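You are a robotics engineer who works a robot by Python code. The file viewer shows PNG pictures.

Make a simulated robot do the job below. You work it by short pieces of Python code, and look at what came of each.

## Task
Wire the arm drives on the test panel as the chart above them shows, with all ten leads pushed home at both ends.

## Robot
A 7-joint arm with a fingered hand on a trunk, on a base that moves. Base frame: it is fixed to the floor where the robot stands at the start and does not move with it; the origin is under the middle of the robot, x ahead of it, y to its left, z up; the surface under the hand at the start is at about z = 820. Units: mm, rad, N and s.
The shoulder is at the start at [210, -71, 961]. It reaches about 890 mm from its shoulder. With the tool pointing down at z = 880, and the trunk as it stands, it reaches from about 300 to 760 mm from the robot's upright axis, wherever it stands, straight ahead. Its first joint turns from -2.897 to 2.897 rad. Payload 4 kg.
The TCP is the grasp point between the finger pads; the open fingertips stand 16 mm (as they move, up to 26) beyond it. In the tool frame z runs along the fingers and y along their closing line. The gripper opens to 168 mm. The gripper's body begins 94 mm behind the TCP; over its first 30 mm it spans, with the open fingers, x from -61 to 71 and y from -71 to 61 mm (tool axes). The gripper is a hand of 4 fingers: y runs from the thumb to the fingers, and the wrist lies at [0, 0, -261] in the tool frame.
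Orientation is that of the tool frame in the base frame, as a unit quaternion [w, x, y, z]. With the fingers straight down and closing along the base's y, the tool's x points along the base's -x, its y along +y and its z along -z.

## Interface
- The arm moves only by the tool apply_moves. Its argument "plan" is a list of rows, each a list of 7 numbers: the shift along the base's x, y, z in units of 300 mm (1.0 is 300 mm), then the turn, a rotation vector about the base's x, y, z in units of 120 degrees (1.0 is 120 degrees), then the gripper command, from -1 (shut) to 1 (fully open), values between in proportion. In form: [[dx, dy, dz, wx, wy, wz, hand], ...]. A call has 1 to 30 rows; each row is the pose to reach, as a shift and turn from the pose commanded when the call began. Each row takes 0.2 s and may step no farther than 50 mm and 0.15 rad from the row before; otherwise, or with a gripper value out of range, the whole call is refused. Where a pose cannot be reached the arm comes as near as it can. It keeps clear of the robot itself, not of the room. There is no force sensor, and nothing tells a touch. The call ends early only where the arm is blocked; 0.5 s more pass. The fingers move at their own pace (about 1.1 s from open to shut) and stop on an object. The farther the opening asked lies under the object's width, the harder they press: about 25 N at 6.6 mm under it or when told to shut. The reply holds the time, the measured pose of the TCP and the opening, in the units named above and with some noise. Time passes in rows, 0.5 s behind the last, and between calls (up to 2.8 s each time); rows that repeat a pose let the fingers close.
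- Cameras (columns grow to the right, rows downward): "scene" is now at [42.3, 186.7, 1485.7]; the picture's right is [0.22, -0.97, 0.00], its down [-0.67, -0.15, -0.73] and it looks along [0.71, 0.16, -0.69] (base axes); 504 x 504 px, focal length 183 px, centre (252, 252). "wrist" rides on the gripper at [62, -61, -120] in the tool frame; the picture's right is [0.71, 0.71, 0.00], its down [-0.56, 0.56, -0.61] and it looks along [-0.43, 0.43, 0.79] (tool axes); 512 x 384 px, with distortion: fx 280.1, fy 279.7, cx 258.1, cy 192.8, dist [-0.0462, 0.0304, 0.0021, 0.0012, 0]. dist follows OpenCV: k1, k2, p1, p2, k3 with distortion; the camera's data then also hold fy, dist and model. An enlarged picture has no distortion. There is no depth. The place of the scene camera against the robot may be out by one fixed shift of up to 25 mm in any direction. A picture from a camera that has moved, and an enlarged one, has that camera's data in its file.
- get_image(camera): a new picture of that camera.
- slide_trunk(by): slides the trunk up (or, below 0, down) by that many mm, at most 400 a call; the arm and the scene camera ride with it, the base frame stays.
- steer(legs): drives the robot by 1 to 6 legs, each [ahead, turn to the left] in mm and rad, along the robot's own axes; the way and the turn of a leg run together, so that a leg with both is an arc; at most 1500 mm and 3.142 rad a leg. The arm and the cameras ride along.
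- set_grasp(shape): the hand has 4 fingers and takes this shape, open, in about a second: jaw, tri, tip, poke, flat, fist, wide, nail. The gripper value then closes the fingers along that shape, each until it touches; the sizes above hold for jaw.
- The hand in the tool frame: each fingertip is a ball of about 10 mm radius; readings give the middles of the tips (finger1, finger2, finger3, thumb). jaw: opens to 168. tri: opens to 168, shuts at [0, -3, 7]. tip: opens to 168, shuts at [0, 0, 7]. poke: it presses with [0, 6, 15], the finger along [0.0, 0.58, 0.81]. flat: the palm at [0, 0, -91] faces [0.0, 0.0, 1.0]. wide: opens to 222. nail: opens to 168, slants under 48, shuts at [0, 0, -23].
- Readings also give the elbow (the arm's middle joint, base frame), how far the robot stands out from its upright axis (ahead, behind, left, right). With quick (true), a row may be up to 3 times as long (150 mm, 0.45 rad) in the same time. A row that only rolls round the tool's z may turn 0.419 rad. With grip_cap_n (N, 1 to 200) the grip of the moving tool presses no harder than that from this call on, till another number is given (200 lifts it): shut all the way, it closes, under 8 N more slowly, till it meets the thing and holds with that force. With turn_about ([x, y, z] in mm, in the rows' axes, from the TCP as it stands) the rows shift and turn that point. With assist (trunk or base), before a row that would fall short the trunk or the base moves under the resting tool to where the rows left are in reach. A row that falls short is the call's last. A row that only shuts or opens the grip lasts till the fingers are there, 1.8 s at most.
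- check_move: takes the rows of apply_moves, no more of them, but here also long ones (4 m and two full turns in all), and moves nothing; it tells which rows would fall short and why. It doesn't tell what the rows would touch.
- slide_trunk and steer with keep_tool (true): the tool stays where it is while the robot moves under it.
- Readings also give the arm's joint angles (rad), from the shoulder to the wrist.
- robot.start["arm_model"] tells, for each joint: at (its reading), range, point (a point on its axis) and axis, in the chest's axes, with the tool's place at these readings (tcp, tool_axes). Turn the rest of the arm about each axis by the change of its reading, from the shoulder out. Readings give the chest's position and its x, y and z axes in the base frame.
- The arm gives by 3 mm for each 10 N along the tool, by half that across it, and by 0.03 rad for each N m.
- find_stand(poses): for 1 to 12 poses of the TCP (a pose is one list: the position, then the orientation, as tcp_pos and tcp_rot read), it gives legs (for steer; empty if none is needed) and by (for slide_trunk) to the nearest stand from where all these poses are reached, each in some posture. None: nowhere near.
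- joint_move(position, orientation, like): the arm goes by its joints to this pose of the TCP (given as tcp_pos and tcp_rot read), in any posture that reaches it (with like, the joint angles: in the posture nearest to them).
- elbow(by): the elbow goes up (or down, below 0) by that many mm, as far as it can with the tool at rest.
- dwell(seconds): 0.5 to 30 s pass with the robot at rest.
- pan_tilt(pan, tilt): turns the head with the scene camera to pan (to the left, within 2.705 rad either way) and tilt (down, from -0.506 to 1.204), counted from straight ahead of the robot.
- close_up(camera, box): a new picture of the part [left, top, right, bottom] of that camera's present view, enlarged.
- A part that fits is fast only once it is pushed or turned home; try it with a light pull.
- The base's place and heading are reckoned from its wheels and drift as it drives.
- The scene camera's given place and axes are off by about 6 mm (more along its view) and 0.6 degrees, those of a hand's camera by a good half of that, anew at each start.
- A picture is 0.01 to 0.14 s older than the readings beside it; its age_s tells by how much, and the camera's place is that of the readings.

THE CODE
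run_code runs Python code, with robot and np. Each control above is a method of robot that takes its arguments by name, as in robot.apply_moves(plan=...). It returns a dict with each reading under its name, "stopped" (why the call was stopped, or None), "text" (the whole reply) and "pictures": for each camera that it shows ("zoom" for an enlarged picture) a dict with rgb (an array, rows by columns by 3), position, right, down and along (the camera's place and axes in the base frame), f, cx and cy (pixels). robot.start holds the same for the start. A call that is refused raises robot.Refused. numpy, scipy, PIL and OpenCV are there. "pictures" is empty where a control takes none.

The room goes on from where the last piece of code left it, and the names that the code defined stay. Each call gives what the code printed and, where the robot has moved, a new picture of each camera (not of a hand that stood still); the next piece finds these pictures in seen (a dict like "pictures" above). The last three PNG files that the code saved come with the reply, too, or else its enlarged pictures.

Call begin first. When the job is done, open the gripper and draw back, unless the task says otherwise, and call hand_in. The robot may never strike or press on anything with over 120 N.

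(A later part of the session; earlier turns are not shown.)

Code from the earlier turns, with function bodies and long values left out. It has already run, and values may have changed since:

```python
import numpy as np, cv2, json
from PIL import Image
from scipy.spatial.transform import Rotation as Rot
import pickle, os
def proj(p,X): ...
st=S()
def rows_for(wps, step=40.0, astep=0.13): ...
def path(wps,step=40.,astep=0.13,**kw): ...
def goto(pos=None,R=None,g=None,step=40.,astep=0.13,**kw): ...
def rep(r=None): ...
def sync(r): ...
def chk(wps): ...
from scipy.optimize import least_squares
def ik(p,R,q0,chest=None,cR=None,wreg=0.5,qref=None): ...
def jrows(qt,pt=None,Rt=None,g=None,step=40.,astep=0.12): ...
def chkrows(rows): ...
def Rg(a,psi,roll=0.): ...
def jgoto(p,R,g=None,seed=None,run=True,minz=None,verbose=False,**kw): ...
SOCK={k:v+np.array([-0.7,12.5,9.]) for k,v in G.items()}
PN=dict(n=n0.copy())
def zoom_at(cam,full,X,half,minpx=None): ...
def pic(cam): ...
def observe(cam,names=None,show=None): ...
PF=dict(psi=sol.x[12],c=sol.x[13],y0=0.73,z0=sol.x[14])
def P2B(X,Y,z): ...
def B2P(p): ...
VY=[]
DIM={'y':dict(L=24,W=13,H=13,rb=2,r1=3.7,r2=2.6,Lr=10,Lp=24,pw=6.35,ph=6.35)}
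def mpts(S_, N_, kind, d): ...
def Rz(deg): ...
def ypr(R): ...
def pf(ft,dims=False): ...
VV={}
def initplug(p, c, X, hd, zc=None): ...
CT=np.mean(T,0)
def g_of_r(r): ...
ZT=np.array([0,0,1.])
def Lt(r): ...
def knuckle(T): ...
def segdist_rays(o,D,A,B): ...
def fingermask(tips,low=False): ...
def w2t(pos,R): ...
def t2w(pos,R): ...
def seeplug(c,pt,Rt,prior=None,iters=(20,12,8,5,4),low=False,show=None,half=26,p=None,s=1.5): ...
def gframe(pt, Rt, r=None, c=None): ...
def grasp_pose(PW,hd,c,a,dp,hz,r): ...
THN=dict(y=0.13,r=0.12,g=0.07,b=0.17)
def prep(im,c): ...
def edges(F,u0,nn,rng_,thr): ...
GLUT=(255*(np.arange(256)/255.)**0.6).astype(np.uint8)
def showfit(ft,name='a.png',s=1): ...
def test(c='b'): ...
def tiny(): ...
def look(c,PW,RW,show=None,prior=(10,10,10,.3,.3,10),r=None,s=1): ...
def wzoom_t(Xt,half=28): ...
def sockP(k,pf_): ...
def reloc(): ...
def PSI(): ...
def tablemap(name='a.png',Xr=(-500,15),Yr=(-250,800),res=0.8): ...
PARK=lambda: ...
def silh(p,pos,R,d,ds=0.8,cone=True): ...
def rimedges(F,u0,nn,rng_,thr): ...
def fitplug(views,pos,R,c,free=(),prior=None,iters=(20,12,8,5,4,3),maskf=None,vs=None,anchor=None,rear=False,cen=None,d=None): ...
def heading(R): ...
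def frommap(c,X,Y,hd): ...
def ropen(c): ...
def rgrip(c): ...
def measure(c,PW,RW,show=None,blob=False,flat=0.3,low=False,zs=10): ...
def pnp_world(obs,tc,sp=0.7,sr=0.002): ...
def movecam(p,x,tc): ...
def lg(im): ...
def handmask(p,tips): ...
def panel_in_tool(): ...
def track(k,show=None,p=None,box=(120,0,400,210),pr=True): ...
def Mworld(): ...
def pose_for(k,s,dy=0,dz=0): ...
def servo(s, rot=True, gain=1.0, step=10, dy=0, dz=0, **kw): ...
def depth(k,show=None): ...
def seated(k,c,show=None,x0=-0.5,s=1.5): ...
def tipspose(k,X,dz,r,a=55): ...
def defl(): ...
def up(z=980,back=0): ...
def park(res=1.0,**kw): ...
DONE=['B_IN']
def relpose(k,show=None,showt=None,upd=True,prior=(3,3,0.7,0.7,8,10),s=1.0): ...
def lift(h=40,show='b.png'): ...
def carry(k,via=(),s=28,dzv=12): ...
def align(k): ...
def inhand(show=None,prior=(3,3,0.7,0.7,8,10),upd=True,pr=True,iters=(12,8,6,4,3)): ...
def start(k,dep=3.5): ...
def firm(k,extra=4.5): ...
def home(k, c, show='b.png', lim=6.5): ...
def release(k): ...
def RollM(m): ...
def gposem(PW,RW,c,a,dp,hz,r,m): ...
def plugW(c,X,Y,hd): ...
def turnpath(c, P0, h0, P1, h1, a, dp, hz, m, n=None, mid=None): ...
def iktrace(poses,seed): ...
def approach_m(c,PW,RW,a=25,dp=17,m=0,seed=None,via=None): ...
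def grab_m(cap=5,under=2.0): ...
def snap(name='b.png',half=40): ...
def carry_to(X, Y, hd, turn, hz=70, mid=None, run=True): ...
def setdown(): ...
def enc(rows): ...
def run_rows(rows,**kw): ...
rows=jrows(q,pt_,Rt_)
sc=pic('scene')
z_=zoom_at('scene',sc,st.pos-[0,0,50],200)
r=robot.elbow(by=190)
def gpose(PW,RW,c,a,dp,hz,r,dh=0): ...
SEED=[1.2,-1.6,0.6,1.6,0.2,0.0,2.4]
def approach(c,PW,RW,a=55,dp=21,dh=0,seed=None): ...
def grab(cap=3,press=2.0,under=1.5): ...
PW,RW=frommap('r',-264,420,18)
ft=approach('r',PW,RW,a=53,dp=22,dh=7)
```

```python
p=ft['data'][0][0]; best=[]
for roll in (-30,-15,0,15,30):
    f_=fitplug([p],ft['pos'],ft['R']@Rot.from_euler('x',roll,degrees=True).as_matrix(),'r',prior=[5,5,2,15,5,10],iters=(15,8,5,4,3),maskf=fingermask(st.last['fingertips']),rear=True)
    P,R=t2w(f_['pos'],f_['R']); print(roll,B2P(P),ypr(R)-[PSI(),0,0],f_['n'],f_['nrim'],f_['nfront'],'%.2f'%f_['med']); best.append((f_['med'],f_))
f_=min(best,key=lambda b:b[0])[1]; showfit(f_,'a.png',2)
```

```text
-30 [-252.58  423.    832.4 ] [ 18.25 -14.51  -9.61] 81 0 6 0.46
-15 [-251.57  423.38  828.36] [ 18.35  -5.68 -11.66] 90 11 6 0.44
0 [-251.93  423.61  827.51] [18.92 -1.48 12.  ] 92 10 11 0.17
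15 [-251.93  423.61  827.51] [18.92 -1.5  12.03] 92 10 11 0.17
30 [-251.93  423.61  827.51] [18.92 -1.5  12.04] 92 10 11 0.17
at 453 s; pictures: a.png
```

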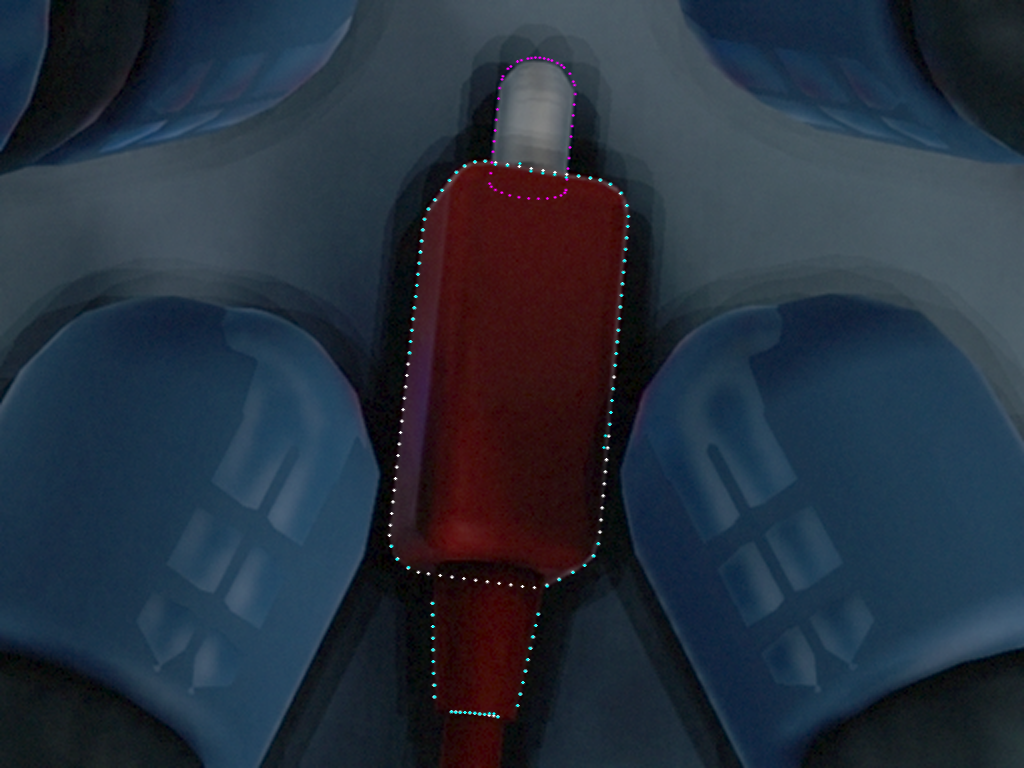

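```python
def score(ft): return ft['n']*np.exp(-ft['med']*2)+3*min(ft['nrim'],6)
def measure(c,PW,RW,show=None,blob=False,low=False,zs=10):
    pt,Rt=w2t(PW,RW); d=DIM[c]
    p=wzoom_t(pt+Rt[:,0]*((min(d['Lp'],16)-38)/2 if not blob else -14),35 if blob else 31)
    if blob:
        pw=dict(p); pw['position']=st.pos+st.R@p['position']
        for k in('right','down','along'): pw[k]=st.R@p[k]
        pt,Rt=w2t(*initplug(pw,c,PW-RW[:,0]*14,heading(RW),PW[2]))
    mf=fingermask(st.last['fingertips'],low)
    ft=fitplug([p],pt,Rt,c,prior=[10,10,zs,.3,.3,15],iters=(25,15,8,5,4),maskf=mf); f0=ft
    if ft['med']>0.33:
        for roll in (-15,15):
            f_=fitplug([p],f0['pos'],f0['R']@Rot.from_euler('x',roll,degrees=True).as_matrix(),c,prior=[5,5,zs,15,2,10],iters=(15,8,5,4,3),maskf=mf,rear=(c!='b'))
            if f_['med']<ft['med']*0.75 and f_['n']>0.8*f0['n']: ft=f_
    if show: showfit(ft,show,1)
    P,R=t2w(ft['pos'],ft['R']); e=ypr(R)
    print(' plug',B2P(P).round(1),'ypr',(e-[PSI(),0,0]).round(1),'n',ft['n'],ft['nrim'],ft['nfront'],'%.2f'%ft['med'],'| defl',defl().round(1))
    ro=np.radians(e[2]); P=P-R[:,0]*14; P[2]-=d['H']/2*(abs(np.cos(ro))+abs(np.sin(ro))-1); P=P+Rz(e[0])[:,0]*14
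    ft['P'],ft['RW']=P,R; return ft
def inhand(show=None,prior=(3,3,0.7,0.7,8,10),upd=True,pr=True,iters=(12,8,6,4,3)):
    c=st.pl['c']; pt,Rt=st.pl['pt'],st.pl['Rt']; d=DIM[c]
    p=wzoom_t(pt+Rt[:,0]*((min(d['Lp'],16)-38)/2),31); mf=fingermask(st.last['fingertips'],True)
    f0=fitplug([p],pt,Rt,c,prior=list(prior[:4])+[min(prior[4],0.7),prior[5]],iters=(20,12,8),maskf=mf)
    ft=fitplug([p],f0['pos'],f0['R'],c,prior=prior,iters=iters,maskf=mf,anchor=st.pl.get('anchor') or (pt,Rt),rear=(c!='b'))
    if ft['nrim']<5 or ft['nfront']<2:
        print('  (weak fit: pitch kept)'); ft=fitplug([p],f0['pos'],f0['R'],c,prior=[prior[0],prior[1],0.3,prior[3],0.3,prior[5]],iters=iters,maskf=mf,anchor=(pt,Rt),rear=(c!='b'))
    if show: showfit(ft,show,1)
    L,e=gframe(ft['pos'],ft['R']); P,R=t2w(ft['pos'],ft['R'])
    if pr: print(' in hand: pinch',L.round(1),'tilt,yaw,roll',e.round(1),'| tip',B2P(P+R[:,0]*d['Lp']).round(1),'ypr',(ypr(R)-[PSI(),0,0]).round(1),'n',ft['n'],ft['nrim'],ft['nfront'],'%.2f'%ft['med'],'| defl',defl().round(1))
    if upd: st.pl['pt'],st.pl['Rt']=ft['pos'],ft['R']
    return ft
ft=measure('r',st.pl['P'],st.pl['R'],zs=2); st.pl.update(P=ft['P'],R=Rz(heading(ft['RW'])),dh=6)
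ft=grab(); ft=lift()
Image.fromarray(np.hstack([np.array(Image.open(n_)) for n_ in('a.png','b.png')])).resize((1536,576),Image.BICUBIC).save('a.png'); os.remove('b.png')
```

```text
plug [-251.9  423.6  827.4] ypr [18.9 -0.9 12.2] n 83 11 12 0.15 | defl [ 0.5 -0.1  1.2]
 down defl [ 0.7 -0.1  2.5] shut: 19.7 [[16.7, 0.1, 4.2], [-0.2, 19.0, 7.1], [-20.4, 0.5, 6.0], [-0.6, -16.7, 6.0]] defl [0.1 1.2 3.2]
 in hand: pinch [-23.4  -0.1   4. ] tilt,yaw,roll [53.  -3.8  0. ] | tip [-241.5  429.1  824.5] ypr [21.1 -0.   0. ] n 28 9 2 0.43 | defl [0.1 1.2 3.2]
 in hand: pinch [-23.7   0.1   4.7] tilt,yaw,roll [52.  -2.3  0.1] | tip [-241.2  430.2  864.4] ypr [22.6 -1.   0.2] n 45 10 7 0.45 | defl [-0.7  1.   0.8]
at 459 s; pictures: scene, wrist, a.png
```

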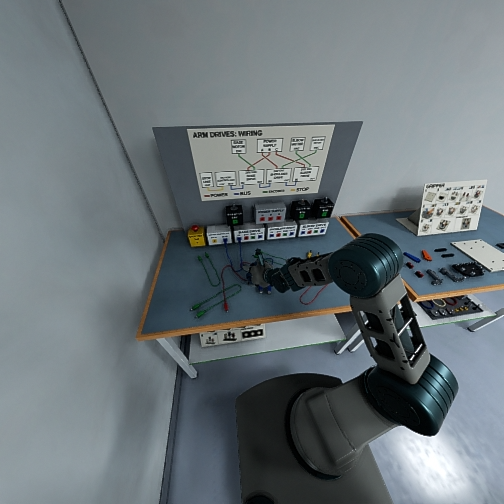

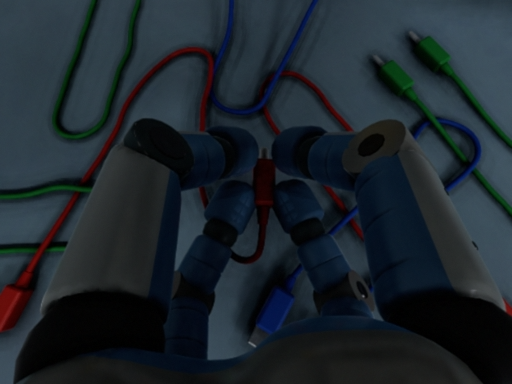

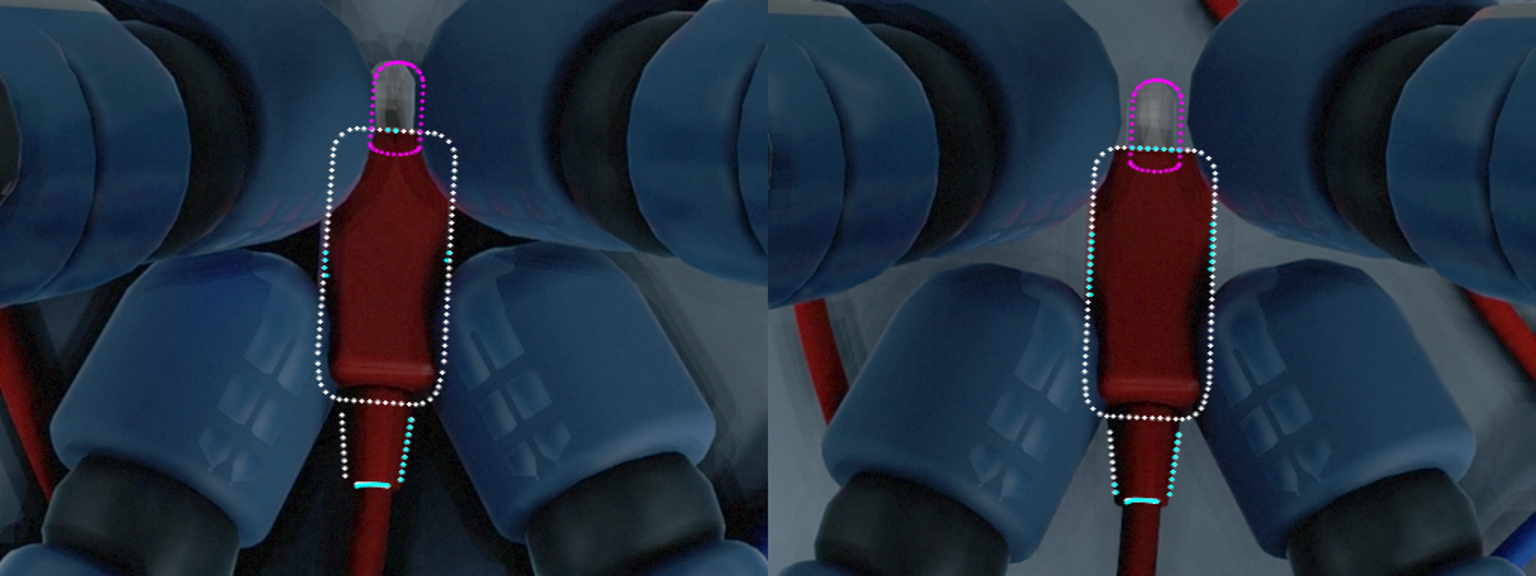

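```python
def pinpts(p,pos,R,d):
    o=R.T@(np.array(p['position'])-pos); rp=d['pw']/2; rt=d.get('rt',rp); tipc=np.array([d['Lp']-rt,0,0])
    n=np.cross([1,0,0],tipc-o); n/=np.linalg.norm(n); P=[];N=[]
    for sg in (1,-1):
        for x in np.linspace(max(4.5,d['Lp']-rt-9),d['Lp']-rt,9): P.append(np.array([x,0,0])+sg*rp*n); N.append(sg*n)
    v=tipc-o; v/=np.linalg.norm(v); fw=np.array([1.,0,0])-v*v[0]; fw/=np.linalg.norm(fw)
    for th in np.radians(np.linspace(-50,50,7)):
        m=fw*np.cos(th)+n*np.sin(th); rad=np.array([0,m[1],m[2]]); rad/=max(np.linalg.norm(rad),1e-6)
        P.append(tipc+rad*(rp-rt)+m*rt); N.append(m)
    P,N=np.array(P),np.array(N); u0=proj(p,P@R.T+pos); u1=proj(p,(P+0.1*N)@R.T+pos); nn=u1-u0; nn/=np.linalg.norm(nn,axis=1)[:,None]
    return P,N,u0,nn
def pinedges(F,u0,nn,rng_):
    ts=np.arange(-rng_-3,rng_+3.01,0.5); tt=np.stack([-nn[:,1],nn[:,0]],1); prof=0
    for w in (-2,-1,0,1,2):
        X=(u0[:,None,:]+ts[None,:,None]*nn[:,None,:]+w*tt[:,None,:]).astype(np.float32)
        prof=prof+cv2.remap(F,X[...,0],X[...,1],cv2.INTER_LINEAR,borderMode=cv2.BORDER_REPLICATE)/5
    rgb=prof[...,1:]; off=np.zeros(len(u0)); ok=np.zeros(len(u0),bool); h,w=F.shape[:2]
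    g=np.zeros(rgb.shape[:2]); g[:,1:-1]=np.linalg.norm(rgb[:,2:]-rgb[:,:-2],axis=2)
    for i in range(len(u0)):
        if not(5<u0[i,0]<w-5 and 5<u0[i,1]<h-5): continue
        j=int(np.argmax((g[i]*np.exp(-(ts/rng_)**2/2))[4:-4]))+4
        a,b=rgb[i,j-4],rgb[i,j+4]
        padlike=lambda c:(c[2]>2.0*c[0]+2 and c[1]>1.35*c[0]+1)
        if g[i,j]<2.5 or padlike(a) or padlike(b): continue
        w_=np.clip(g[i,j-2:j+3]-0.5*g[i,j],0,None); off[i]=(w_*ts[j-2:j+3]).sum()/w_.sum(); ok[i]=True
    return off,ok
_mp=mpts
def mpts(S_,N_,kind,d): return np.where(kind[:,None]==3,S_,_mp(S_,N_,kind,d))
def fitplug(views,pos,R,c,free=(),prior=None,iters=(20,12,8,5,4,3),maskf=None,vs=None,anchor=None,rear=False,cen=None,d=None,pin=False):
    d=dict(d or DIM[c]); pos=np.array(pos,float); pos0,R0=(pos.copy(),R.copy()) if anchor is None else anchor
    Fs=[prep(p['rgb'],c) for p in views]
    prior=np.array([50,50,50,30,30,30.]) if prior is None else np.array(prior,float)
    nv=len(views) if vs else 0; sh=np.zeros((len(views),3)); nf=len(free); npri=6+3*nv
    SIG=1.0; cen=np.array([-20.,0,3]) if cen is None else cen
    for rg in iters:
        data=[]
        for p,F,s_ in zip(views,Fs,sh):
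            S_,N_,K,u0,nn=silh(p,pos+s_,R,d); off,ok=edges(F,u0,nn,rg,THN[c])
            m=K==2
            if m.any(): off[m],ok[m]=rimedges(F,u0[m],nn[m],rg,THN[c])
            if maskf is not None: ok&=maskf(p,u0)
            if not rear: ok&=~((K==0)&(S_[:,0]<0)&(S_[:,2]<0.9)&(N_[:,0]<-0.02))
            if pin and c!='b' and rg<=8:
                P3,N3,u3,n3=pinpts(p,pos+s_,R,d); o3,k3=pinedges(F,u3,n3,rg)
                S_,N_,K,u0,nn,off,ok=np.r_[S_,P3],np.r_[N_,N3],np.r_[K,np.full(len(P3),3)],np.r_[u0,u3],np.r_[nn,n3],np.r_[off,o3],np.r_[ok,k3]
            data.append((p,S_[ok],N_[ok],K[ok],(u0+off[:,None]*nn)[ok],nn[ok],len(ok)))
        def f(x):
            dd=dict(d); dd.update({k:x[6+i] for i,k in enumerate(free)})
            Rn=R@Rot.from_rotvec(x[3:6]).as_matrix(); pn=pos+x[:3]; shn=x[6+nf:].reshape(-1,3) if nv else sh
            res=[((proj(p,mpts(S_,N_,K,dd)@Rn.T+pn+s_).reshape(-1,2)-tg)*nn).sum(1)/SIG for (p,S_,N_,K,tg,nn,_),s_ in zip(data,shn) if len(K)]
            return np.concatenate(res+[R0.T@(pn+Rn@cen-pos0-R0@cen)/prior[:3],np.degrees(Rot.from_matrix(R0.T@Rn).as_rotvec())/prior[3:],x[6+nf:]/(vs or 1)])
        def loss(z):
            s2=(max(0.7,rg/4.)/SIG)**2; rho=np.empty((3,len(z))); t=1+z/s2
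            rho[0]=s2*np.log(t); rho[1]=1/t; rho[2]=0
            rho[0,-npri:]=z[-npri:]; rho[1,-npri:]=1; return rho
        s=least_squares(f,np.r_[np.zeros(6),[d[k] for k in free],sh.ravel()[:3*nv]],loss=loss,x_scale=np.r_[1,1,1,.02,.02,.02,np.ones(nf+3*nv)],max_nfev=15)
        pos=pos+s.x[:3]; R=R@Rot.from_rotvec(s.x[3:6]).as_matrix(); d.update({k:float(s.x[6+i]) for i,k in enumerate(free)})
        if nv: sh=s.x[6+nf:].reshape(-1,3)
    r=s.fun[:-npri]*SIG
    try: sd=np.sqrt(np.diag(np.linalg.inv(s.jac.T@s.jac)))[:6]*np.r_[1,1,1,57.3,57.3,57.3]
    except Exception: sd=np.full(6,np.nan)
    KK=np.concatenate([x[3] for x in data]); NN=np.concatenate([x[2] for x in data]); g_=np.abs(r)<1
    return dict(pos=pos,R=R,d=d,n=len(r),N=sum(x[6] for x in data),med=float(np.median(np.abs(r))) if len(r) else 9,data=data,sd=sd,sh=sh,
                nrim=int(((KK==2)&g_).sum()),nfront=int(((KK==0)&(NN[:,0]>0.6)&g_).sum()),npin=int(((KK==3)&g_).sum()),rpin=r[KK==3])
def inhand(show=None,prior=(3,3,0.7,0.7,8,10),upd=True,pr=True,iters=(12,8,8,6,4,3),s=1,pin=True):
    c=st.pl['c']; pt,Rt=st.pl['pt'],st.pl['Rt']; d=DIM[c]; prior=list(prior)
    if c!='b': prior[3]=max(prior[3],4)
    p=wzoom_t(pt+Rt[:,0]*((d['Lp']-38)/2),max(31,(d['Lp']+38)/2+3)); mf=fingermask(st.last['fingertips'],True)
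    f0=fitplug([p],pt,Rt,c,prior=prior[:3]+[0.7,min(prior[4],0.7),prior[5]],iters=(20,12,8),maskf=mf)
    ft=fitplug([p],f0['pos'],f0['R'],c,prior=prior,iters=iters,maskf=mf,anchor=st.pl.get('anchor') or (pt,Rt),rear=(c!='b'),pin=pin)
    if ft['nrim']<5 or ft['nfront']<2:
        print('  (weak fit: pitch kept)'); ft=fitplug([p],f0['pos'],f0['R'],c,prior=[prior[0],prior[1],0.3,prior[3],0.3,prior[5]],iters=iters,maskf=mf,anchor=(pt,Rt),rear=(c!='b'),pin=pin)
    if show: showfit(ft,show,s)
    L,e=gframe(ft['pos'],ft['R']); P,R=t2w(ft['pos'],ft['R'])
    if pr: print(' in hand: pinch',L.round(1),'tilt,yaw,roll',e.round(1),'| tip',B2P(P+R[:,0]*d['Lp']).round(1),'ypr',(ypr(R)-[PSI(),0,0]).round(1),'n',ft['n'],ft['nrim'],ft['nfront'],ft['npin'],'%.2f'%ft['med'],'| defl',defl().round(1))
    if upd: st.pl['pt'],st.pl['Rt']=ft['pos'],ft['R']
    return ft
for c_,views,f0 in [('y',[v[1] for v in VY],dict(pos=np.array([755.55,124.5,827.5]),R=Rz(-28.7))),('r',[v[1] for v in VV['r']],dict(pos=np.array([631.7,65.7,826.5]),R=Rz(-52.6)))]:
    f_=fitplug(views,f0['pos'],f0['R'],c_,iters=(12,8,8,6,4),vs=0.7,rear=True,prior=[5,5,0.3,.2,.2,5],pin=True); print(c_,f_['rpin'].round(1))
ft=inhand('a.png',s=2); print(ft['rpin'].round(1))
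```

```text
y [-0.1 -0.1 -0.2 -0.1 -0.1 -0.1 -0.1 -0.2 -0.1 -0.2 -0.   0.1  1.7  0.1  0.2  0.2  0.1  0.   0.1 -0.  -0.1 -0.1 -0.  -0.  -0.   0.1 -0.3 -0.4 -0.3 -0.4 -0.2
 -1.  -0.7 -0.3 -0.6 -0.5  0.6]
r [ 0.3  0.3  0.3  0.3  0.3  0.3  0.3  0.3  0.4  0.2  0.2  0.2  0.2  0.2  0.2  0.2  0.2  0.2  1.3  0.6  0.3  0.4  0.4  0.2  1.3  0.1  0.2  0.2  0.1  0.1  0.2
  0.2  0.2  0.3 -0.2 -0.1 -0.1  0.7  0.7  0.9  0.7  0.8  1.6]
 in hand: pinch [-23.8   0.    3.7] tilt,yaw,roll [53.9 -2.7  0.1] | tip [-241.2  430.   864.2] ypr [22.2  0.9  0. ] n 57 11 7 14 0.19 | defl [-0.7  1.   0.8]
[ 0.2  0.2  0.2  0.1  0.   0.   0.   0.   0.   2.1  1.4  0.6  0.4 -0.4 -0.5 -0.1]
at 459 s; pictures: a.png
```

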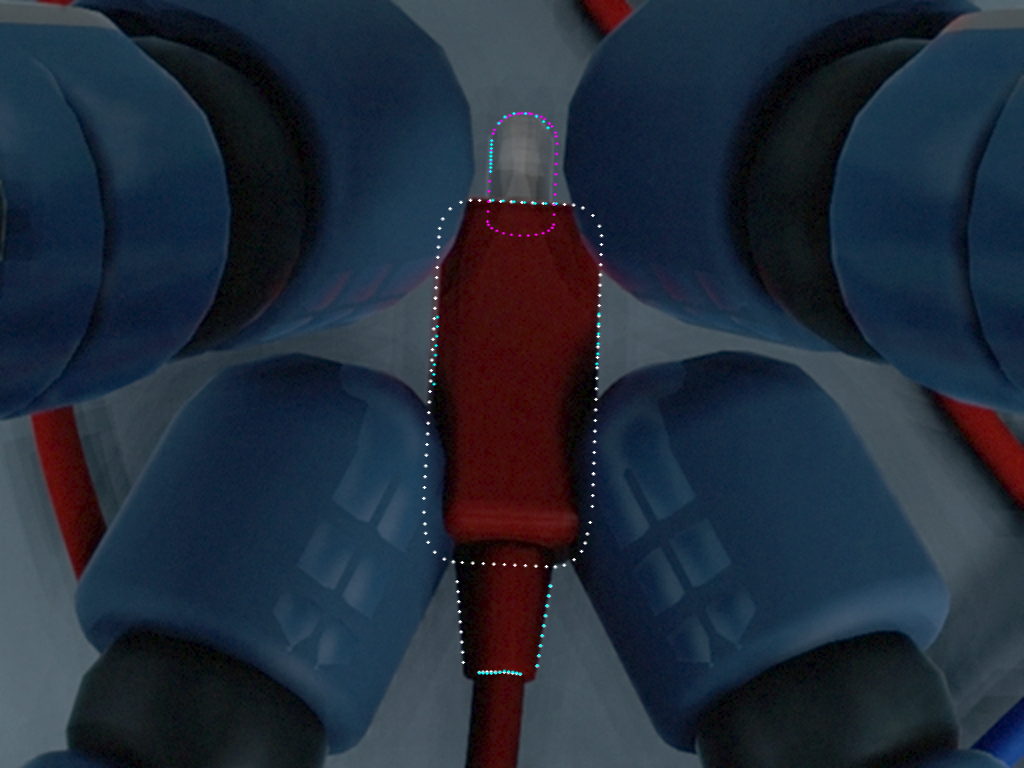

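```python
def axrot(a,b):
    v=np.cross(a,b); s=np.linalg.norm(v); return np.eye(3) if s<1e-9 else Rot.from_rotvec(v/s*np.arctan2(s,a@b)).as_matrix()
def servo(s,rot=True,gain=1.0,step=10,dy=0,dz=0,**kw):
    pl=st.pl; d=DIM[pl['c']]; Mw=Mworld(); rel=st.rel
    tt=pl['pt']+pl['Rt'][:,0]*d['Lp']; tipw=st.pos+st.R@tt
    dRp=rel['R'].T if pl['c']=='b' else axrot(rel['R'][:,0],np.array([1.,0,0]))
    R=(Mw@dRp@Mw.T if rot else np.eye(3))@st.R
    dv=np.array([-s,dy,dz])-rel['tip']; dv[1:]*=gain
    return goto(tipw+Mw@dv-R@tt,R,step=step,**kw)
def pose_for(k,s,dy=0,dz=0):
    pl=st.pl; d=DIM[pl['c']]; Mw=Mworld()
    if pl['c']=='b': R=Mw@pl['Rt'].T
    else: R=Rg(pl['a'],PSI()); R=axrot(R@pl['Rt'][:,0],Mw[:,0])@R
    tip=SOCK[k]+Mw@np.array([-s,dy,dz])+(st.dP if st.dP is not None else 0)
    return tip-R@(pl['pt']+pl['Rt'][:,0]*d['Lp']),R
def align(k):
    servo(10); relpose(k); 
    ang=Rot.from_matrix(st.rel['R']).magnitude() if st.pl['c']=='b' else np.arccos(st.rel['R'][0,0])
    servo(4.5,rot=ang>np.radians(2.2)); relpose(k)
    servo(2,rot=False,gain=0.8); return relpose(k,'c.png',s=1.5)
goto(st.pos+[0,0,25]); rel=carry('B_24',dzv=25); rel=align('B_24')
```

```text
tip-hole [-28.89   0.92   1.27] ypr [ 0.32 -0.26  0.73] | pinch [-24.1   0.    4.3] n 63 11 7 0.32 | panel 206 dP [ 0.9 -1.  -0.8] defl [-1.2  0.2  2.4]
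 tip-hole [-11.19  -0.38   0.45] ypr [ 0.31 -0.23  1.77] | pinch [-23.9  -0.4   3.9] n 60 10 8 0.33 | panel 149 dP [ 1.9 -0.3 -1. ] defl [-0.9  0.4  0.6]
  (weak fit: pitch kept)
 tip-hole [-3.77  0.85 -0.4 ] ypr [ 0.73 -0.31 -0.47] | pinch [-23.5  -0.2   3.8] n 60 11 6 0.52 | panel 103 dP [ 1.3 -0.7 -0.5] defl [-0.9  0.2  0.8]
 tip-hole [-1.68 -1.08  0.05] ypr [-0.02 -0.34 -0.72] | pinch [-23.7  -0.1   4.1] n 64 11 5 0.32 | panel 80 dP [ 1.2  0.  -0.9] defl [-1.  -0.8  0.6]
at 466 s; pictures: scene, wrist, c.png
```

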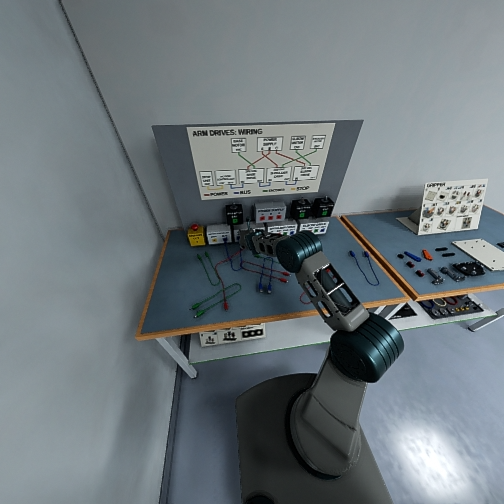

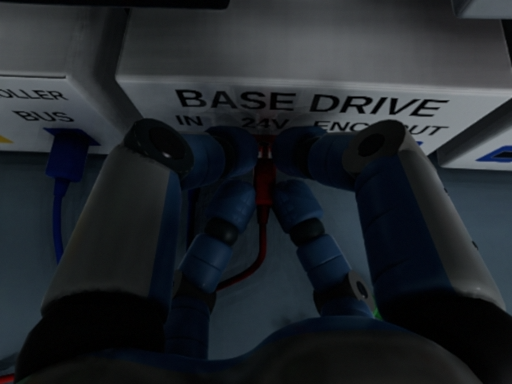

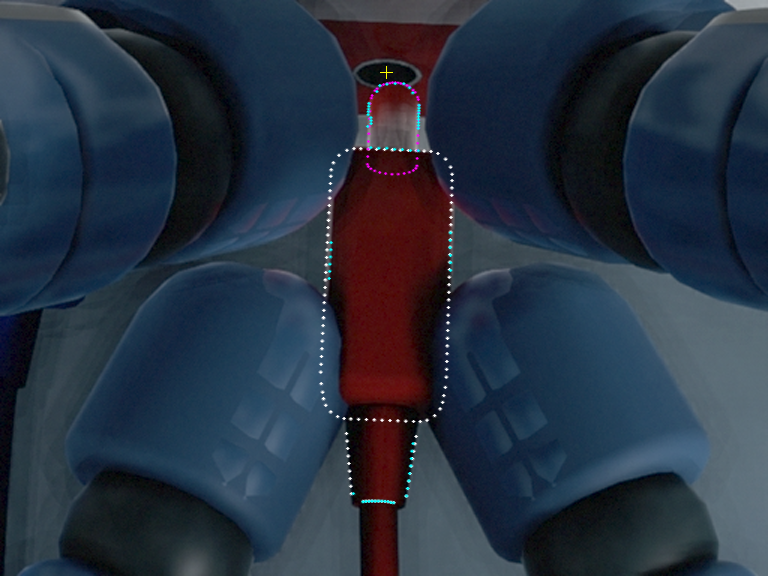

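```python
def centre(k,tol=0.5,s=1.5):
    for i in range(5):
        t=st.rel['tip']
        if max(abs(t[1]),abs(t[2]))<tol: return True
        servo(min(s,-t[0]),rot=False,gain=0.65); relpose(k)
    return False
def start(k,dep=3.5):
    t=st.rel['tip']; goto(st.pos+PN['n']*(dep-t[0]),step=1.5); return relpose(k,'a.png',s=1.5)
if centre('B_24'): rel=start('B_24')
```

```text
(weak fit: pitch kept)
 tip-hole [-1.64  0.32  0.03] ypr [ 0.04 -0.28 -0.73] | pinch [-23.6  -0.1   4. ] n 64 11 4 0.34 | panel 81 dP [ 1.3 -0.6 -0.9] defl [-0.9 -0.1  1.2]
  (weak fit: pitch kept)
 tip-hole [ 2.67 -0.17  0.47] ypr [ 0.06 -0.26 -1.53] | pinch [-23.4  -0.5   3.9] n 53 11 0 0.42 | panel 39 dP [ 1.9 -0.4 -1.3] defl [-1.4  1.1  0.8]
at 468 s; pictures: scene, wrist, a.png
```

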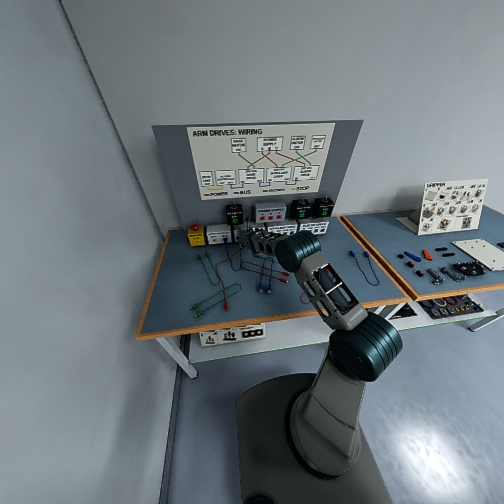

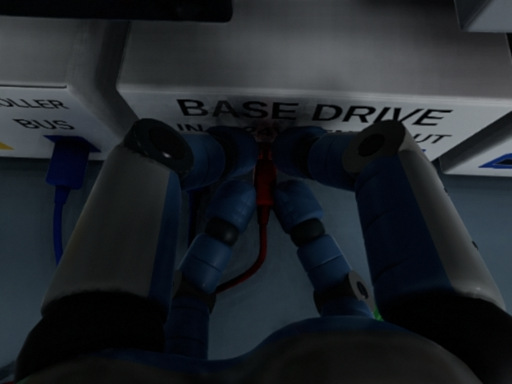

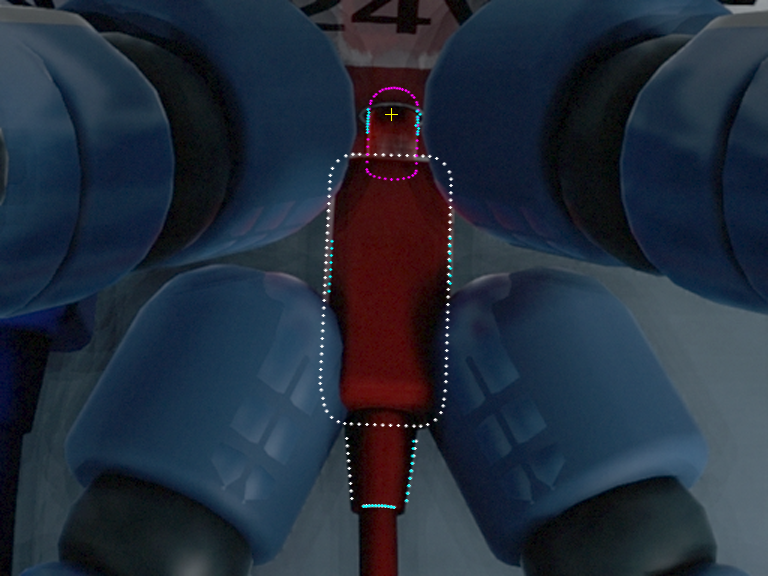

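```python
firm('B_24',extra=3.5); release('B_24'); ft=seated('B_24','r','a.png',-1,1)
```

```text
firm: 16.3 [[8.7, 1.0, 2.1], [1.1, 17.5, 6.1], [-17.7, -0.2, 5.7], [0.3, -10.5, 3.6]] defl [-0.5 -1.3  1.7]
  push 3 of 6.8 defl [-1.7 -0.6  1.4]
  push 6 of 6.8 defl [-3.2  1.1  0.7]
  push 9 of 6.8 defl [-4.4  0.2  1.2]
  push 11.3 of 6.8 defl [-3.3 -0.   0.9]
  advance 9.4
 eased: 16.2 [[11.4, 1.0, 3.6], [0.0, 19.3, 7.2], [-20.2, 0.2, 6.7], [0.2, -11.6, 3.3]]
 open: 34.7 [[24.2, 0.1, 5.2], [0.3, 24.9, 5.9], [-25.4, -0.4, 6.1], [0.1, -24.8, 5.7]]
 seated B_24 : body front - face [-0.21 -0.49  0.  ] ypr [ 0.91 -0.56 -0.97] n 87 11 0 0.27 sd [0.14 0.15 0.27] panel n 98
at 483 s; pictures: scene, wrist, a.png
```

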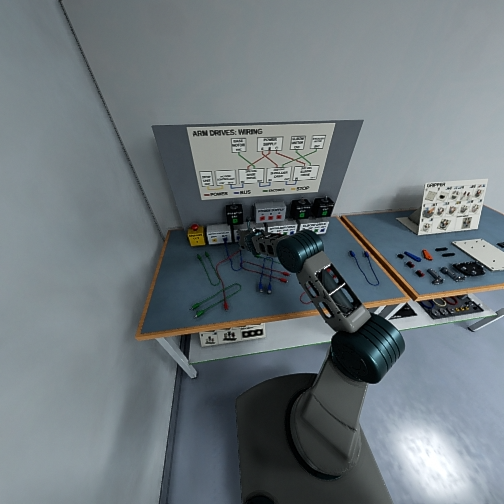

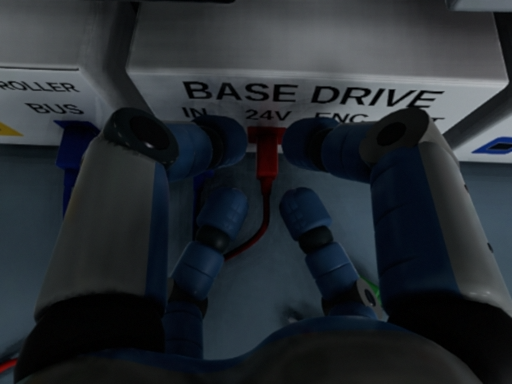

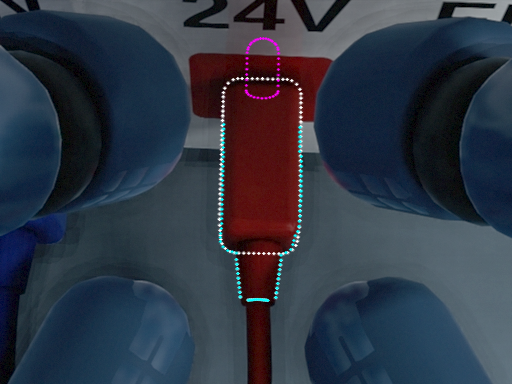

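```python
def home(k,c,show='b.png',lim=6.0):
    rr=15.5 if c in 'by' else 14.6
    goto(None,None,g_of_r(21)); goto(*tipspose(k,-46,3,21),step=8); track(k,pr=False); goto(*tipspose(k,-42,0,rr+1),step=8)
    goto(None,None,g_of_r(rr),grip_cap_n=14); st.last=robot.dwell(seconds=0.7); d0=defl()[0]; out=[]
    for i in range(7):
        goto(st.pos+PN['n']*(6 if i==0 else 2.5),step=2.5); out.append(round(float(defl()[0]-d0),1))
        if out[-1]<-lim: break
    print(' home: defl',out,defl().round(1))
    goto(st.pos+PN['n']*min(out[-1]+1,0),step=3); goto(None,None,g_of_r(22),grip_cap_n=1); st.last=robot.dwell(seconds=0.7)
    path([(st.pos-PN['n']*8,None,None,4),(st.pos-PN['n']*20+[0,0,25],None,None,8)]); goto(None,None,g_of_r(34)); st.dP=None; st.last=robot.dwell(seconds=0.5)
    return seated(k,c,show,0,1)
ft=home('B_24','r'); DONE.append('B_24'); park(0.6,Xr=(-480,15),Yr=(150,760))
```

```text
home: defl [0.1, -0.4, -4.2, -3.8, -6.1] [-7.1  0.1  1.9]
 seated B_24 : body front - face [ 0.32 -0.47 -0.03] ypr [-0.55 -1.42 -0.23] n 83 11 0 0.30 sd [0.14 0.15 0.28] panel n 77
at 500 s; pictures: scene, wrist, b.png, a.png
```

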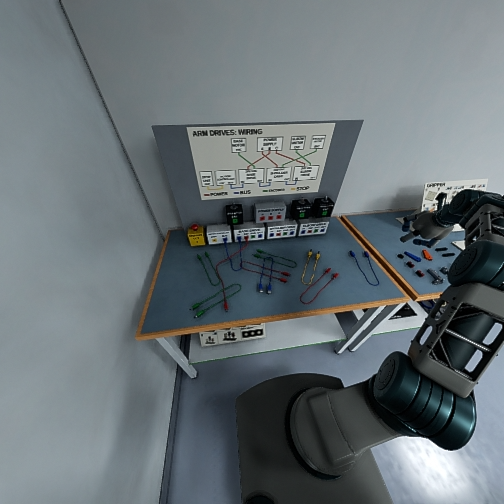

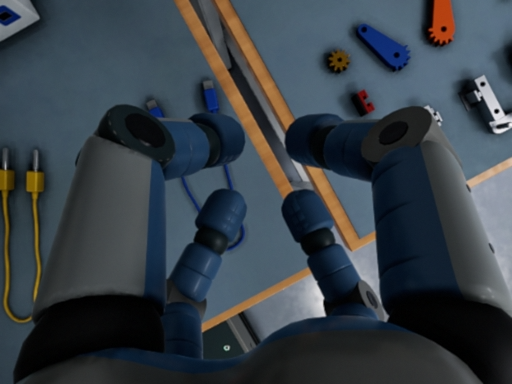

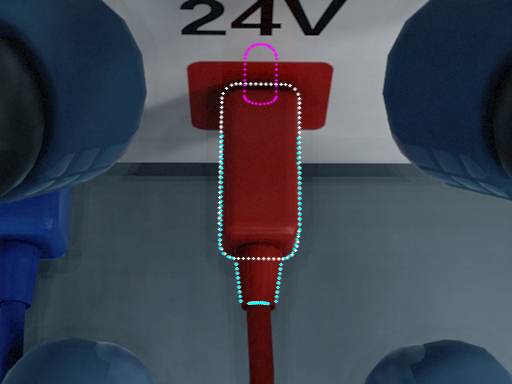

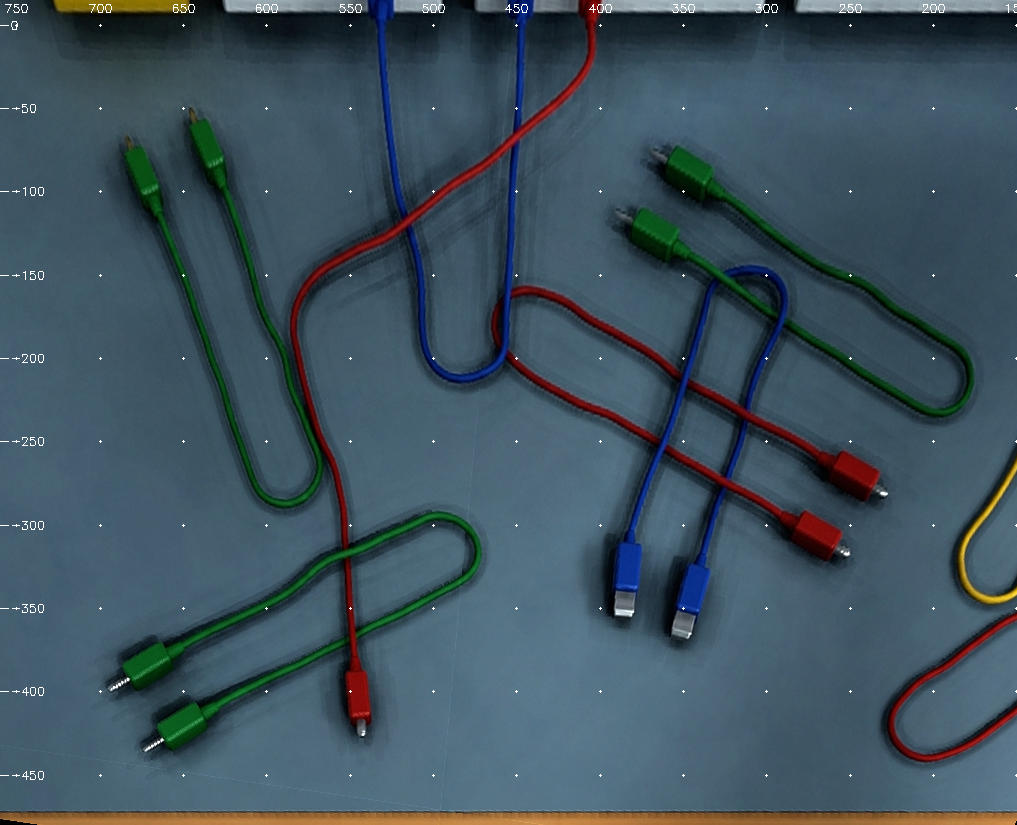

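```python
PW,RW=frommap('g',-72,636,20)
ctr=PW-RW[:,0]*11; VG=[]
for i,(a_,ps) in enumerate([(55,24),(62,65),(50,5)]):
    p_=ctr+[0,0,75]-Rz(ps)[:,0]*(a_-45)*1.8; R_=Rg(a_,ps)
    if jgoto(p_,R_,g=g_of_r(45),minz=895) is None: continue
    st.last=robot.dwell(seconds=0.5); VG.append(zoom_at('wrist',pic('wrist'),ctr,32))
f_=fitplug(VG,PW,RW,'g',free=('L','W','H'),iters=(30,20,12,8,5),vs=0.7,prior=[5,5,0.5,1,1,10],rear=True); pf(f_,1)
f_=fitplug(VG,f_['pos'],f_['R'],'g',free=('L','W','H','rb','r1','r2','Lr'),iters=(12,8,8,6,4),vs=0.7,prior=[5,5,0.5,1,1,10],rear=True,d=f_['d'],pin=True); pf(f_,1); print(f_['rpin'].round(1)); showfit(f_)
```

```text
map: front at [-61.99 641.56 826.55] heading 24.6 n 113 / 121 0.34
Traceback (most recent call last):
  File "code87", line 6, in <module>
    if jgoto(p_,R_,g=g_of_r(45),minz=895) is None: continue
       ~~~~~^^^^^^^^^^^^^^^^^^^^^^^^^^^^^
  File "code16", line 13, in jgoto
    return run_rows(rows,**kw)
  File "code76", line 10, in run_rows
    raise RuntimeError('move ended early: %s %s q=%s'%(r['stopped'],[r[k] for k in short],r['joint angles']))
RuntimeError: move ended early: stopped in row 18: the arm was blocked; the commanded pose is now the measured one [] q=[0.925, -1.136, 0.855, 1.199, 0.223, 0.276, 2.599]
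at 504 s; pictures: scene, wrist
```

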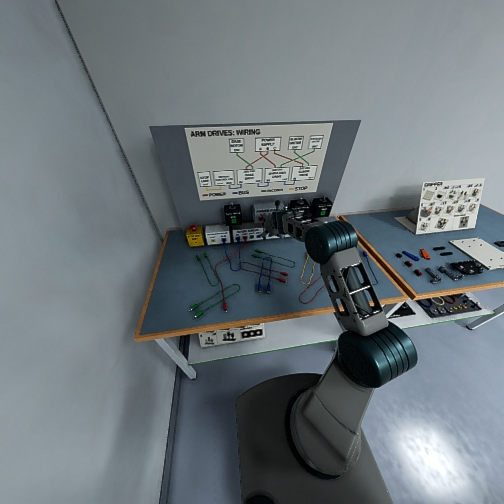

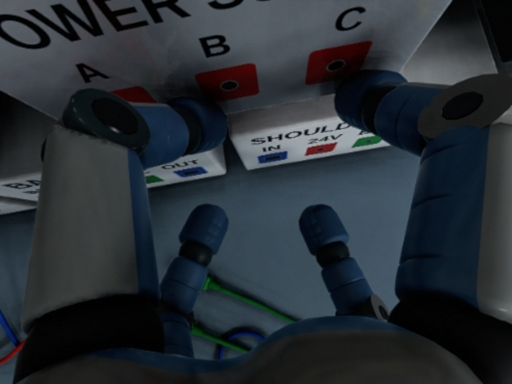

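```python
print(st.last['text']); print(B2P(st.pos))
goto(st.pos-PN['n']*90+[0,0,20],step=15); rep()
st.dP=None; tr=track('B',None,box=(0,0,512,384))
sc=pic('scene'); z_=zoom_at('scene',sc,SOCK['A']+[0,0,-40],220); Image.fromarray(GLUT[z_['rgb']]).resize((756,756),Image.LANCZOS).save('a.png')
```

```text
time: 504.4
tcp_pos: [849.2, 325.6, 942.9]
tcp_rot: [-0.169, 0.823, -0.401, 0.364]
opening: 70.4
shape: jaw
fingertips: [[56.5, 0.3, 6.9], [0.6, 43.9, 7.4], [-43.8, -0.3, 6.9], [-0.3, -38.4, 5.4]]
joint angles: [0.925, -1.136, 0.855, 1.199, 0.223, 0.276, 2.599]
elbow: [395.1, 271.5, 1220.0]
joints allow a turn about the tool's z of: [0.349, -5.411]
trunk travel left (down, up): [-559.0, 31.0]
robot x, y, heading: [13.5, 337.7, 0.058]
stands out: [875.0, 260.0, 267.0, 267.0]
chest position: [12.9, 333.2, 1074.8]
chest axes: [[0.9979, 0.0646, 0.0002], [-0.0646, 0.9979, 0.0006], [-0.0002, -0.0006, 1.0]]
head pan, tilt: [-0.152, 0.757]
stopped in row 18: the arm was blocked; the commanded pose is now the measured one
[-36.89 267.47 942.9 ]
t 506.4 tcp [759.5, 312.6, 960.2] err [ 0.09 -6.9  -2.7 ] rerr(deg) [-1.09  0.38  1.59] open 70.8 q [1.134, -1.401, 0.597, 1.557, 0.248, 0.19, 2.618] elbow [319.8, 248.2, 1262.6]
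 panel: hole - nominal [2.07 2.96 3.15] rot [ 1.05 -0.31 -1.66] n 237 med px 0.07 sd [0.14 0.11 0.07]
at 506 s; pictures: scene, wrist, a.png
```

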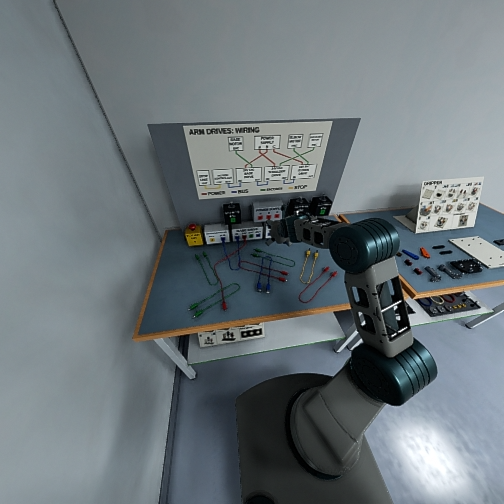

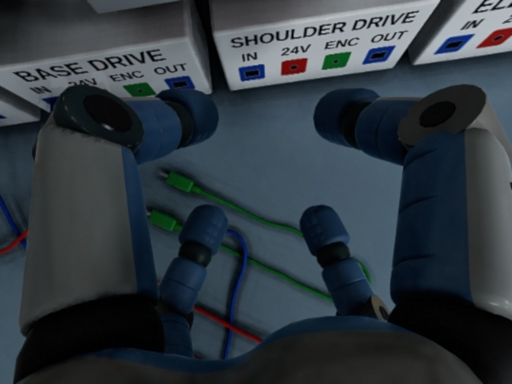

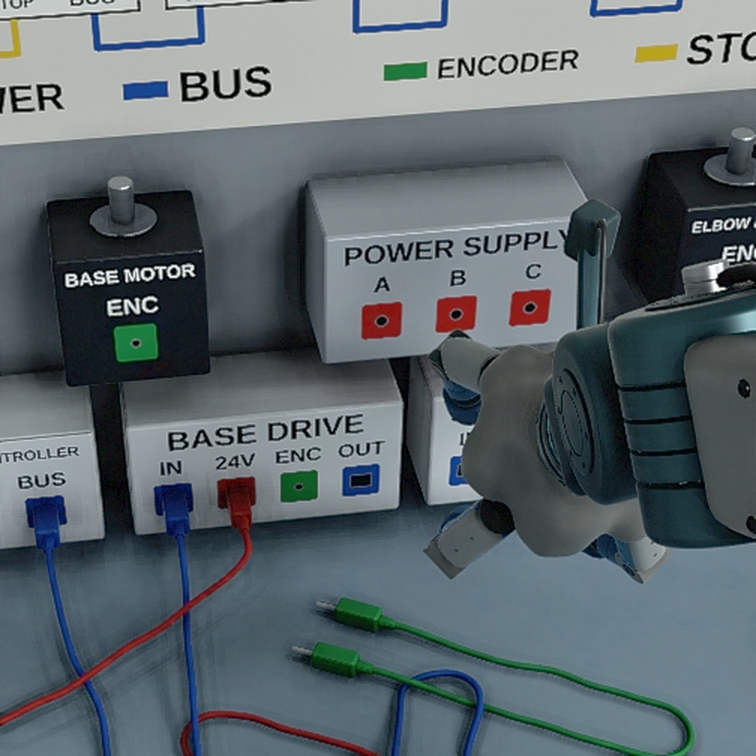

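```python
sync(st.last)
def r_of_g(g): return (g+1)*42+9.6
def handpts(g):
    r=r_of_g(g); out=[]
    for rho in ([1,0,0],[0,1,0],[-1,0,0],[0,-1,0]):
        rho=np.array(rho,float); T=rho*r+ZT*7; out+=[(T,11),(knuckle(T),16),(rho*46-ZT*110,16)]
    return out+[(CT,32),(-ZT*150,55),(-ZT*261,65)]
def clearance(rows):
    mp,mt=1e9,1e9; n=PN['n']
    for p,R,g in rows:
        for gg in {g,st.g}:
            for x,rad in handpts(gg):
                w=p+R@x; X=w@n-PF['c']
                mp=min(mp,(0 if w[2]-rad<1085 else 58)-X-rad); mt=min(mt,w[2]-rad-820)
    return round(float(mp),1),round(float(mt),1)
def safe_rows(rows,mp=15,mt=25):
    c=clearance(rows)
    if c[0]<mp or c[1]<mt: raise RuntimeError('too close: panel %s bench %s'%c)
    t=chkrows(rows)
    if not t.startswith('every'): raise RuntimeError(t[:250])
    return run_rows(rows)
def jgoto(p,R,g=None,seed=None,minz=None,verbose=False,step=40.):
    # straight line for the TCP, orientation as the joints would have it
    p=np.array(p,float); seed=np.array(st.last['joint angles']) if seed is None else np.array(seed,float)
    q,e=ik(p,R,seed)
    if e>2:
        q,e=ik(p,R,np.array(SEED))
        if e>2: raise RuntimeError('no ik %s %s'%(q,e))
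    rows=jrows(q,p,R,g,step=step); N=len(rows)
    lin=[(st.pos+(p-st.pos)*(i+1)/N,r[1],r[2]) for i,r in enumerate(rows)]
    plain=rows_for([(p,R,g)],step,0.12); err=[]
    same=Rot.from_matrix(R@st.R.T).magnitude()<1.2 and abs(q[6]-st.last['joint angles'][6])<1.5
    for cand in ([plain] if same else [])+[lin,rows]:
        c=clearance(cand)
        if c[0]<20 or c[1]<25: err.append(c); continue
        t=chkrows(cand)
        if t.startswith('every'): return run_rows(cand)
        err.append(t[:160])
    raise RuntimeError('no safe way: %s'%err)
ZT_=1060
def rise(z=None):
    z=z or ZT_; P=B2P(st.pos); wps=[]
    X=min(P[0],-110)
    if P[0]>-110: wps.append((P2B(X,P[1],P[2]+min(30,max(0,z-P[2]))),None,None,20))
    if P[2]<z: wps.append((P2B(min(X,-140),P[1],z),None,None,30))
    if wps: path(wps)
def transit(p,R,g=None,seed=None,z=None):
    z=z or ZT_; rise(z); P=B2P(p)
    jgoto(P2B(min(P[0],-150),P[1],max(z,P[2])),R,g,seed)
    return safe_rows(rows_for([(p,R,g)],35),10,15)
def park(res=1.0,**kw):
    rise(); jgoto(*PARK(),g=g_of_r(28),seed=[1.36,-0.47,0.63,0.79,-0.49,1.1,2.48]); tablemap(res=res,**kw)
def approach(c,PW,RW,a=55,dp=21,dh=0,seed=None):
    ro=ropen(c); p,R=gpose(PW,RW,c,a,dp,45,ro,dh)
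    transit(p,R,g_of_r(ro),seed)
    t=chk([(p-[0,0,38],R,None)])
    if not t.startswith('every'): raise RuntimeError(t[:300])
    ft=measure(c,PW,RW,blob=True,zs=2); PW,RW=ft['P'],Rz(heading(ft['RW']))
    goto(*gpose(PW,RW,c,a,dp,24,ro,dh),step=15)
    ft=measure(c,PW,RW,'a.png',zs=2); st.pl=dict(c=c,P=ft['P'],R=Rz(heading(ft['RW'])),a=a,dp=dp,dh=dh,m=0); return ft
def approach_m(c,PW,RW,a=25,dp=17,m=0,seed=None):
    ro=ropen(c)+0.7; p,R=gposem(PW,RW,c,a,dp,40,ro,m)
    transit(p,R,g_of_r(ro),seed)
    t=chk([(p-[0,0,33],R,None)])
    if not t.startswith('every'): raise RuntimeError(t[:300])
    ft=measure(c,PW,RW,blob=True,zs=1.5); PW,RW=ft['P'],Rz(heading(ft['RW']))
    goto(*gposem(PW,RW,c,a,dp,24,ro,m),step=15); ft=measure(c,PW,RW,'a.png',zs=1.5)
    st.pl=dict(c=c,P=ft['P'],R=Rz(heading(ft['RW'])),a=a,dp=dp,m=m,dh=0); return ft
def carry(k,via=(),s=28,dzv=12):
    st.dP=None; p_,R_=pose_for(k,s); wps=[(w[0],w[1],None,15) for w in via]+[(p_+[0,0,dzv]-PN['n']*15,R_,None,15),(p_,R_,None,10)]
    safe_rows(rows_for(wps,15,0.06),12,12); return relpose(k)
OBS=[];POSES=[]
for (X,Y,z),a,ps,nms in [((-170,230,1000),70,5,['B_ENC','B_OUT','A','C','S_IN','S_ENC','S_OUT']),((-150,560,1000),70,15,['STOP_OUT','MC_STOP','BM'])]:
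    transit(P2B(X,Y,z),Rg(a,ps),0.6); rep(); o=observe('wrist',nms); print({k:(h['X']-SOCK[k]).round(1).tolist() for k,h in o.items()})
o=observe('scene',['STOP_OUT','MC_STOP','A','C','S_IN','S_OUT','E_IN','E_OUT','EM','SM']); print({k:(h['X']-SOCK[k]).round(1).tolist() for k,h in o.items()}); reloc(); tiny()
```

```text
t 509.9 tcp [718.2, 276.8, 1002.9] err [-0.74 -2.4   2.9 ] rerr(deg) [-0.05  0.16 -0.13] open 135.0 q [1.375, -1.571, 0.476, 1.939, 0.178, -0.482, 2.498] elbow [261.4, 213.9, 1279.9]
{'B_ENC': [-0.0, 0.4, 0.4], 'B_OUT': [-0.0, 0.5, 0.5], 'A': [-0.0, 0.5, 0.3], 'C': [-0.0, 0.7, 0.3], 'S_IN': [-0.0, 0.6, 0.6], 'S_ENC': [-0.0, 0.7, 0.4], 'S_OUT': [-0.1, 0.8, 0.5]}
t 514.4 tcp [717.2, 609.8, 1005.0] err [0.67 0.01 5.  ] rerr(deg) [ 0.12  0.32 -0.24] open 135.0 q [0.775, -1.663, 0.684, 1.595, 0.654, -0.211, 2.798] elbow [311.7, 386.7, 1244.0]
{'STOP_OUT': [0.0, -0.6, 1.4], 'MC_STOP': [0.0, -0.5, 1.6]}
{'STOP_OUT': [0.0, -0.2, -0.1], 'A': [0.0, -0.1, 0.0], 'C': [0.0, -0.1, 0.0], 'S_IN': [0.0, -0.1, 0.1], 'E_OUT': [0.0, -0.0, 0.1], 'EM': [0.0, -0.1, 0.0], 'SM': [0.0, -0.1, 0.1]}
3.896041689123493 [906.64  -0.13 860.77] [-14.71  -6.03   4.8 ] [ 0.05 -0.21 -0.  ] rms 0.07882616676216615 [[ 0.04 -0.53  0.22]
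 [-0.04  0.53 -0.61]]
at 514 s; pictures: scene, wrist
```

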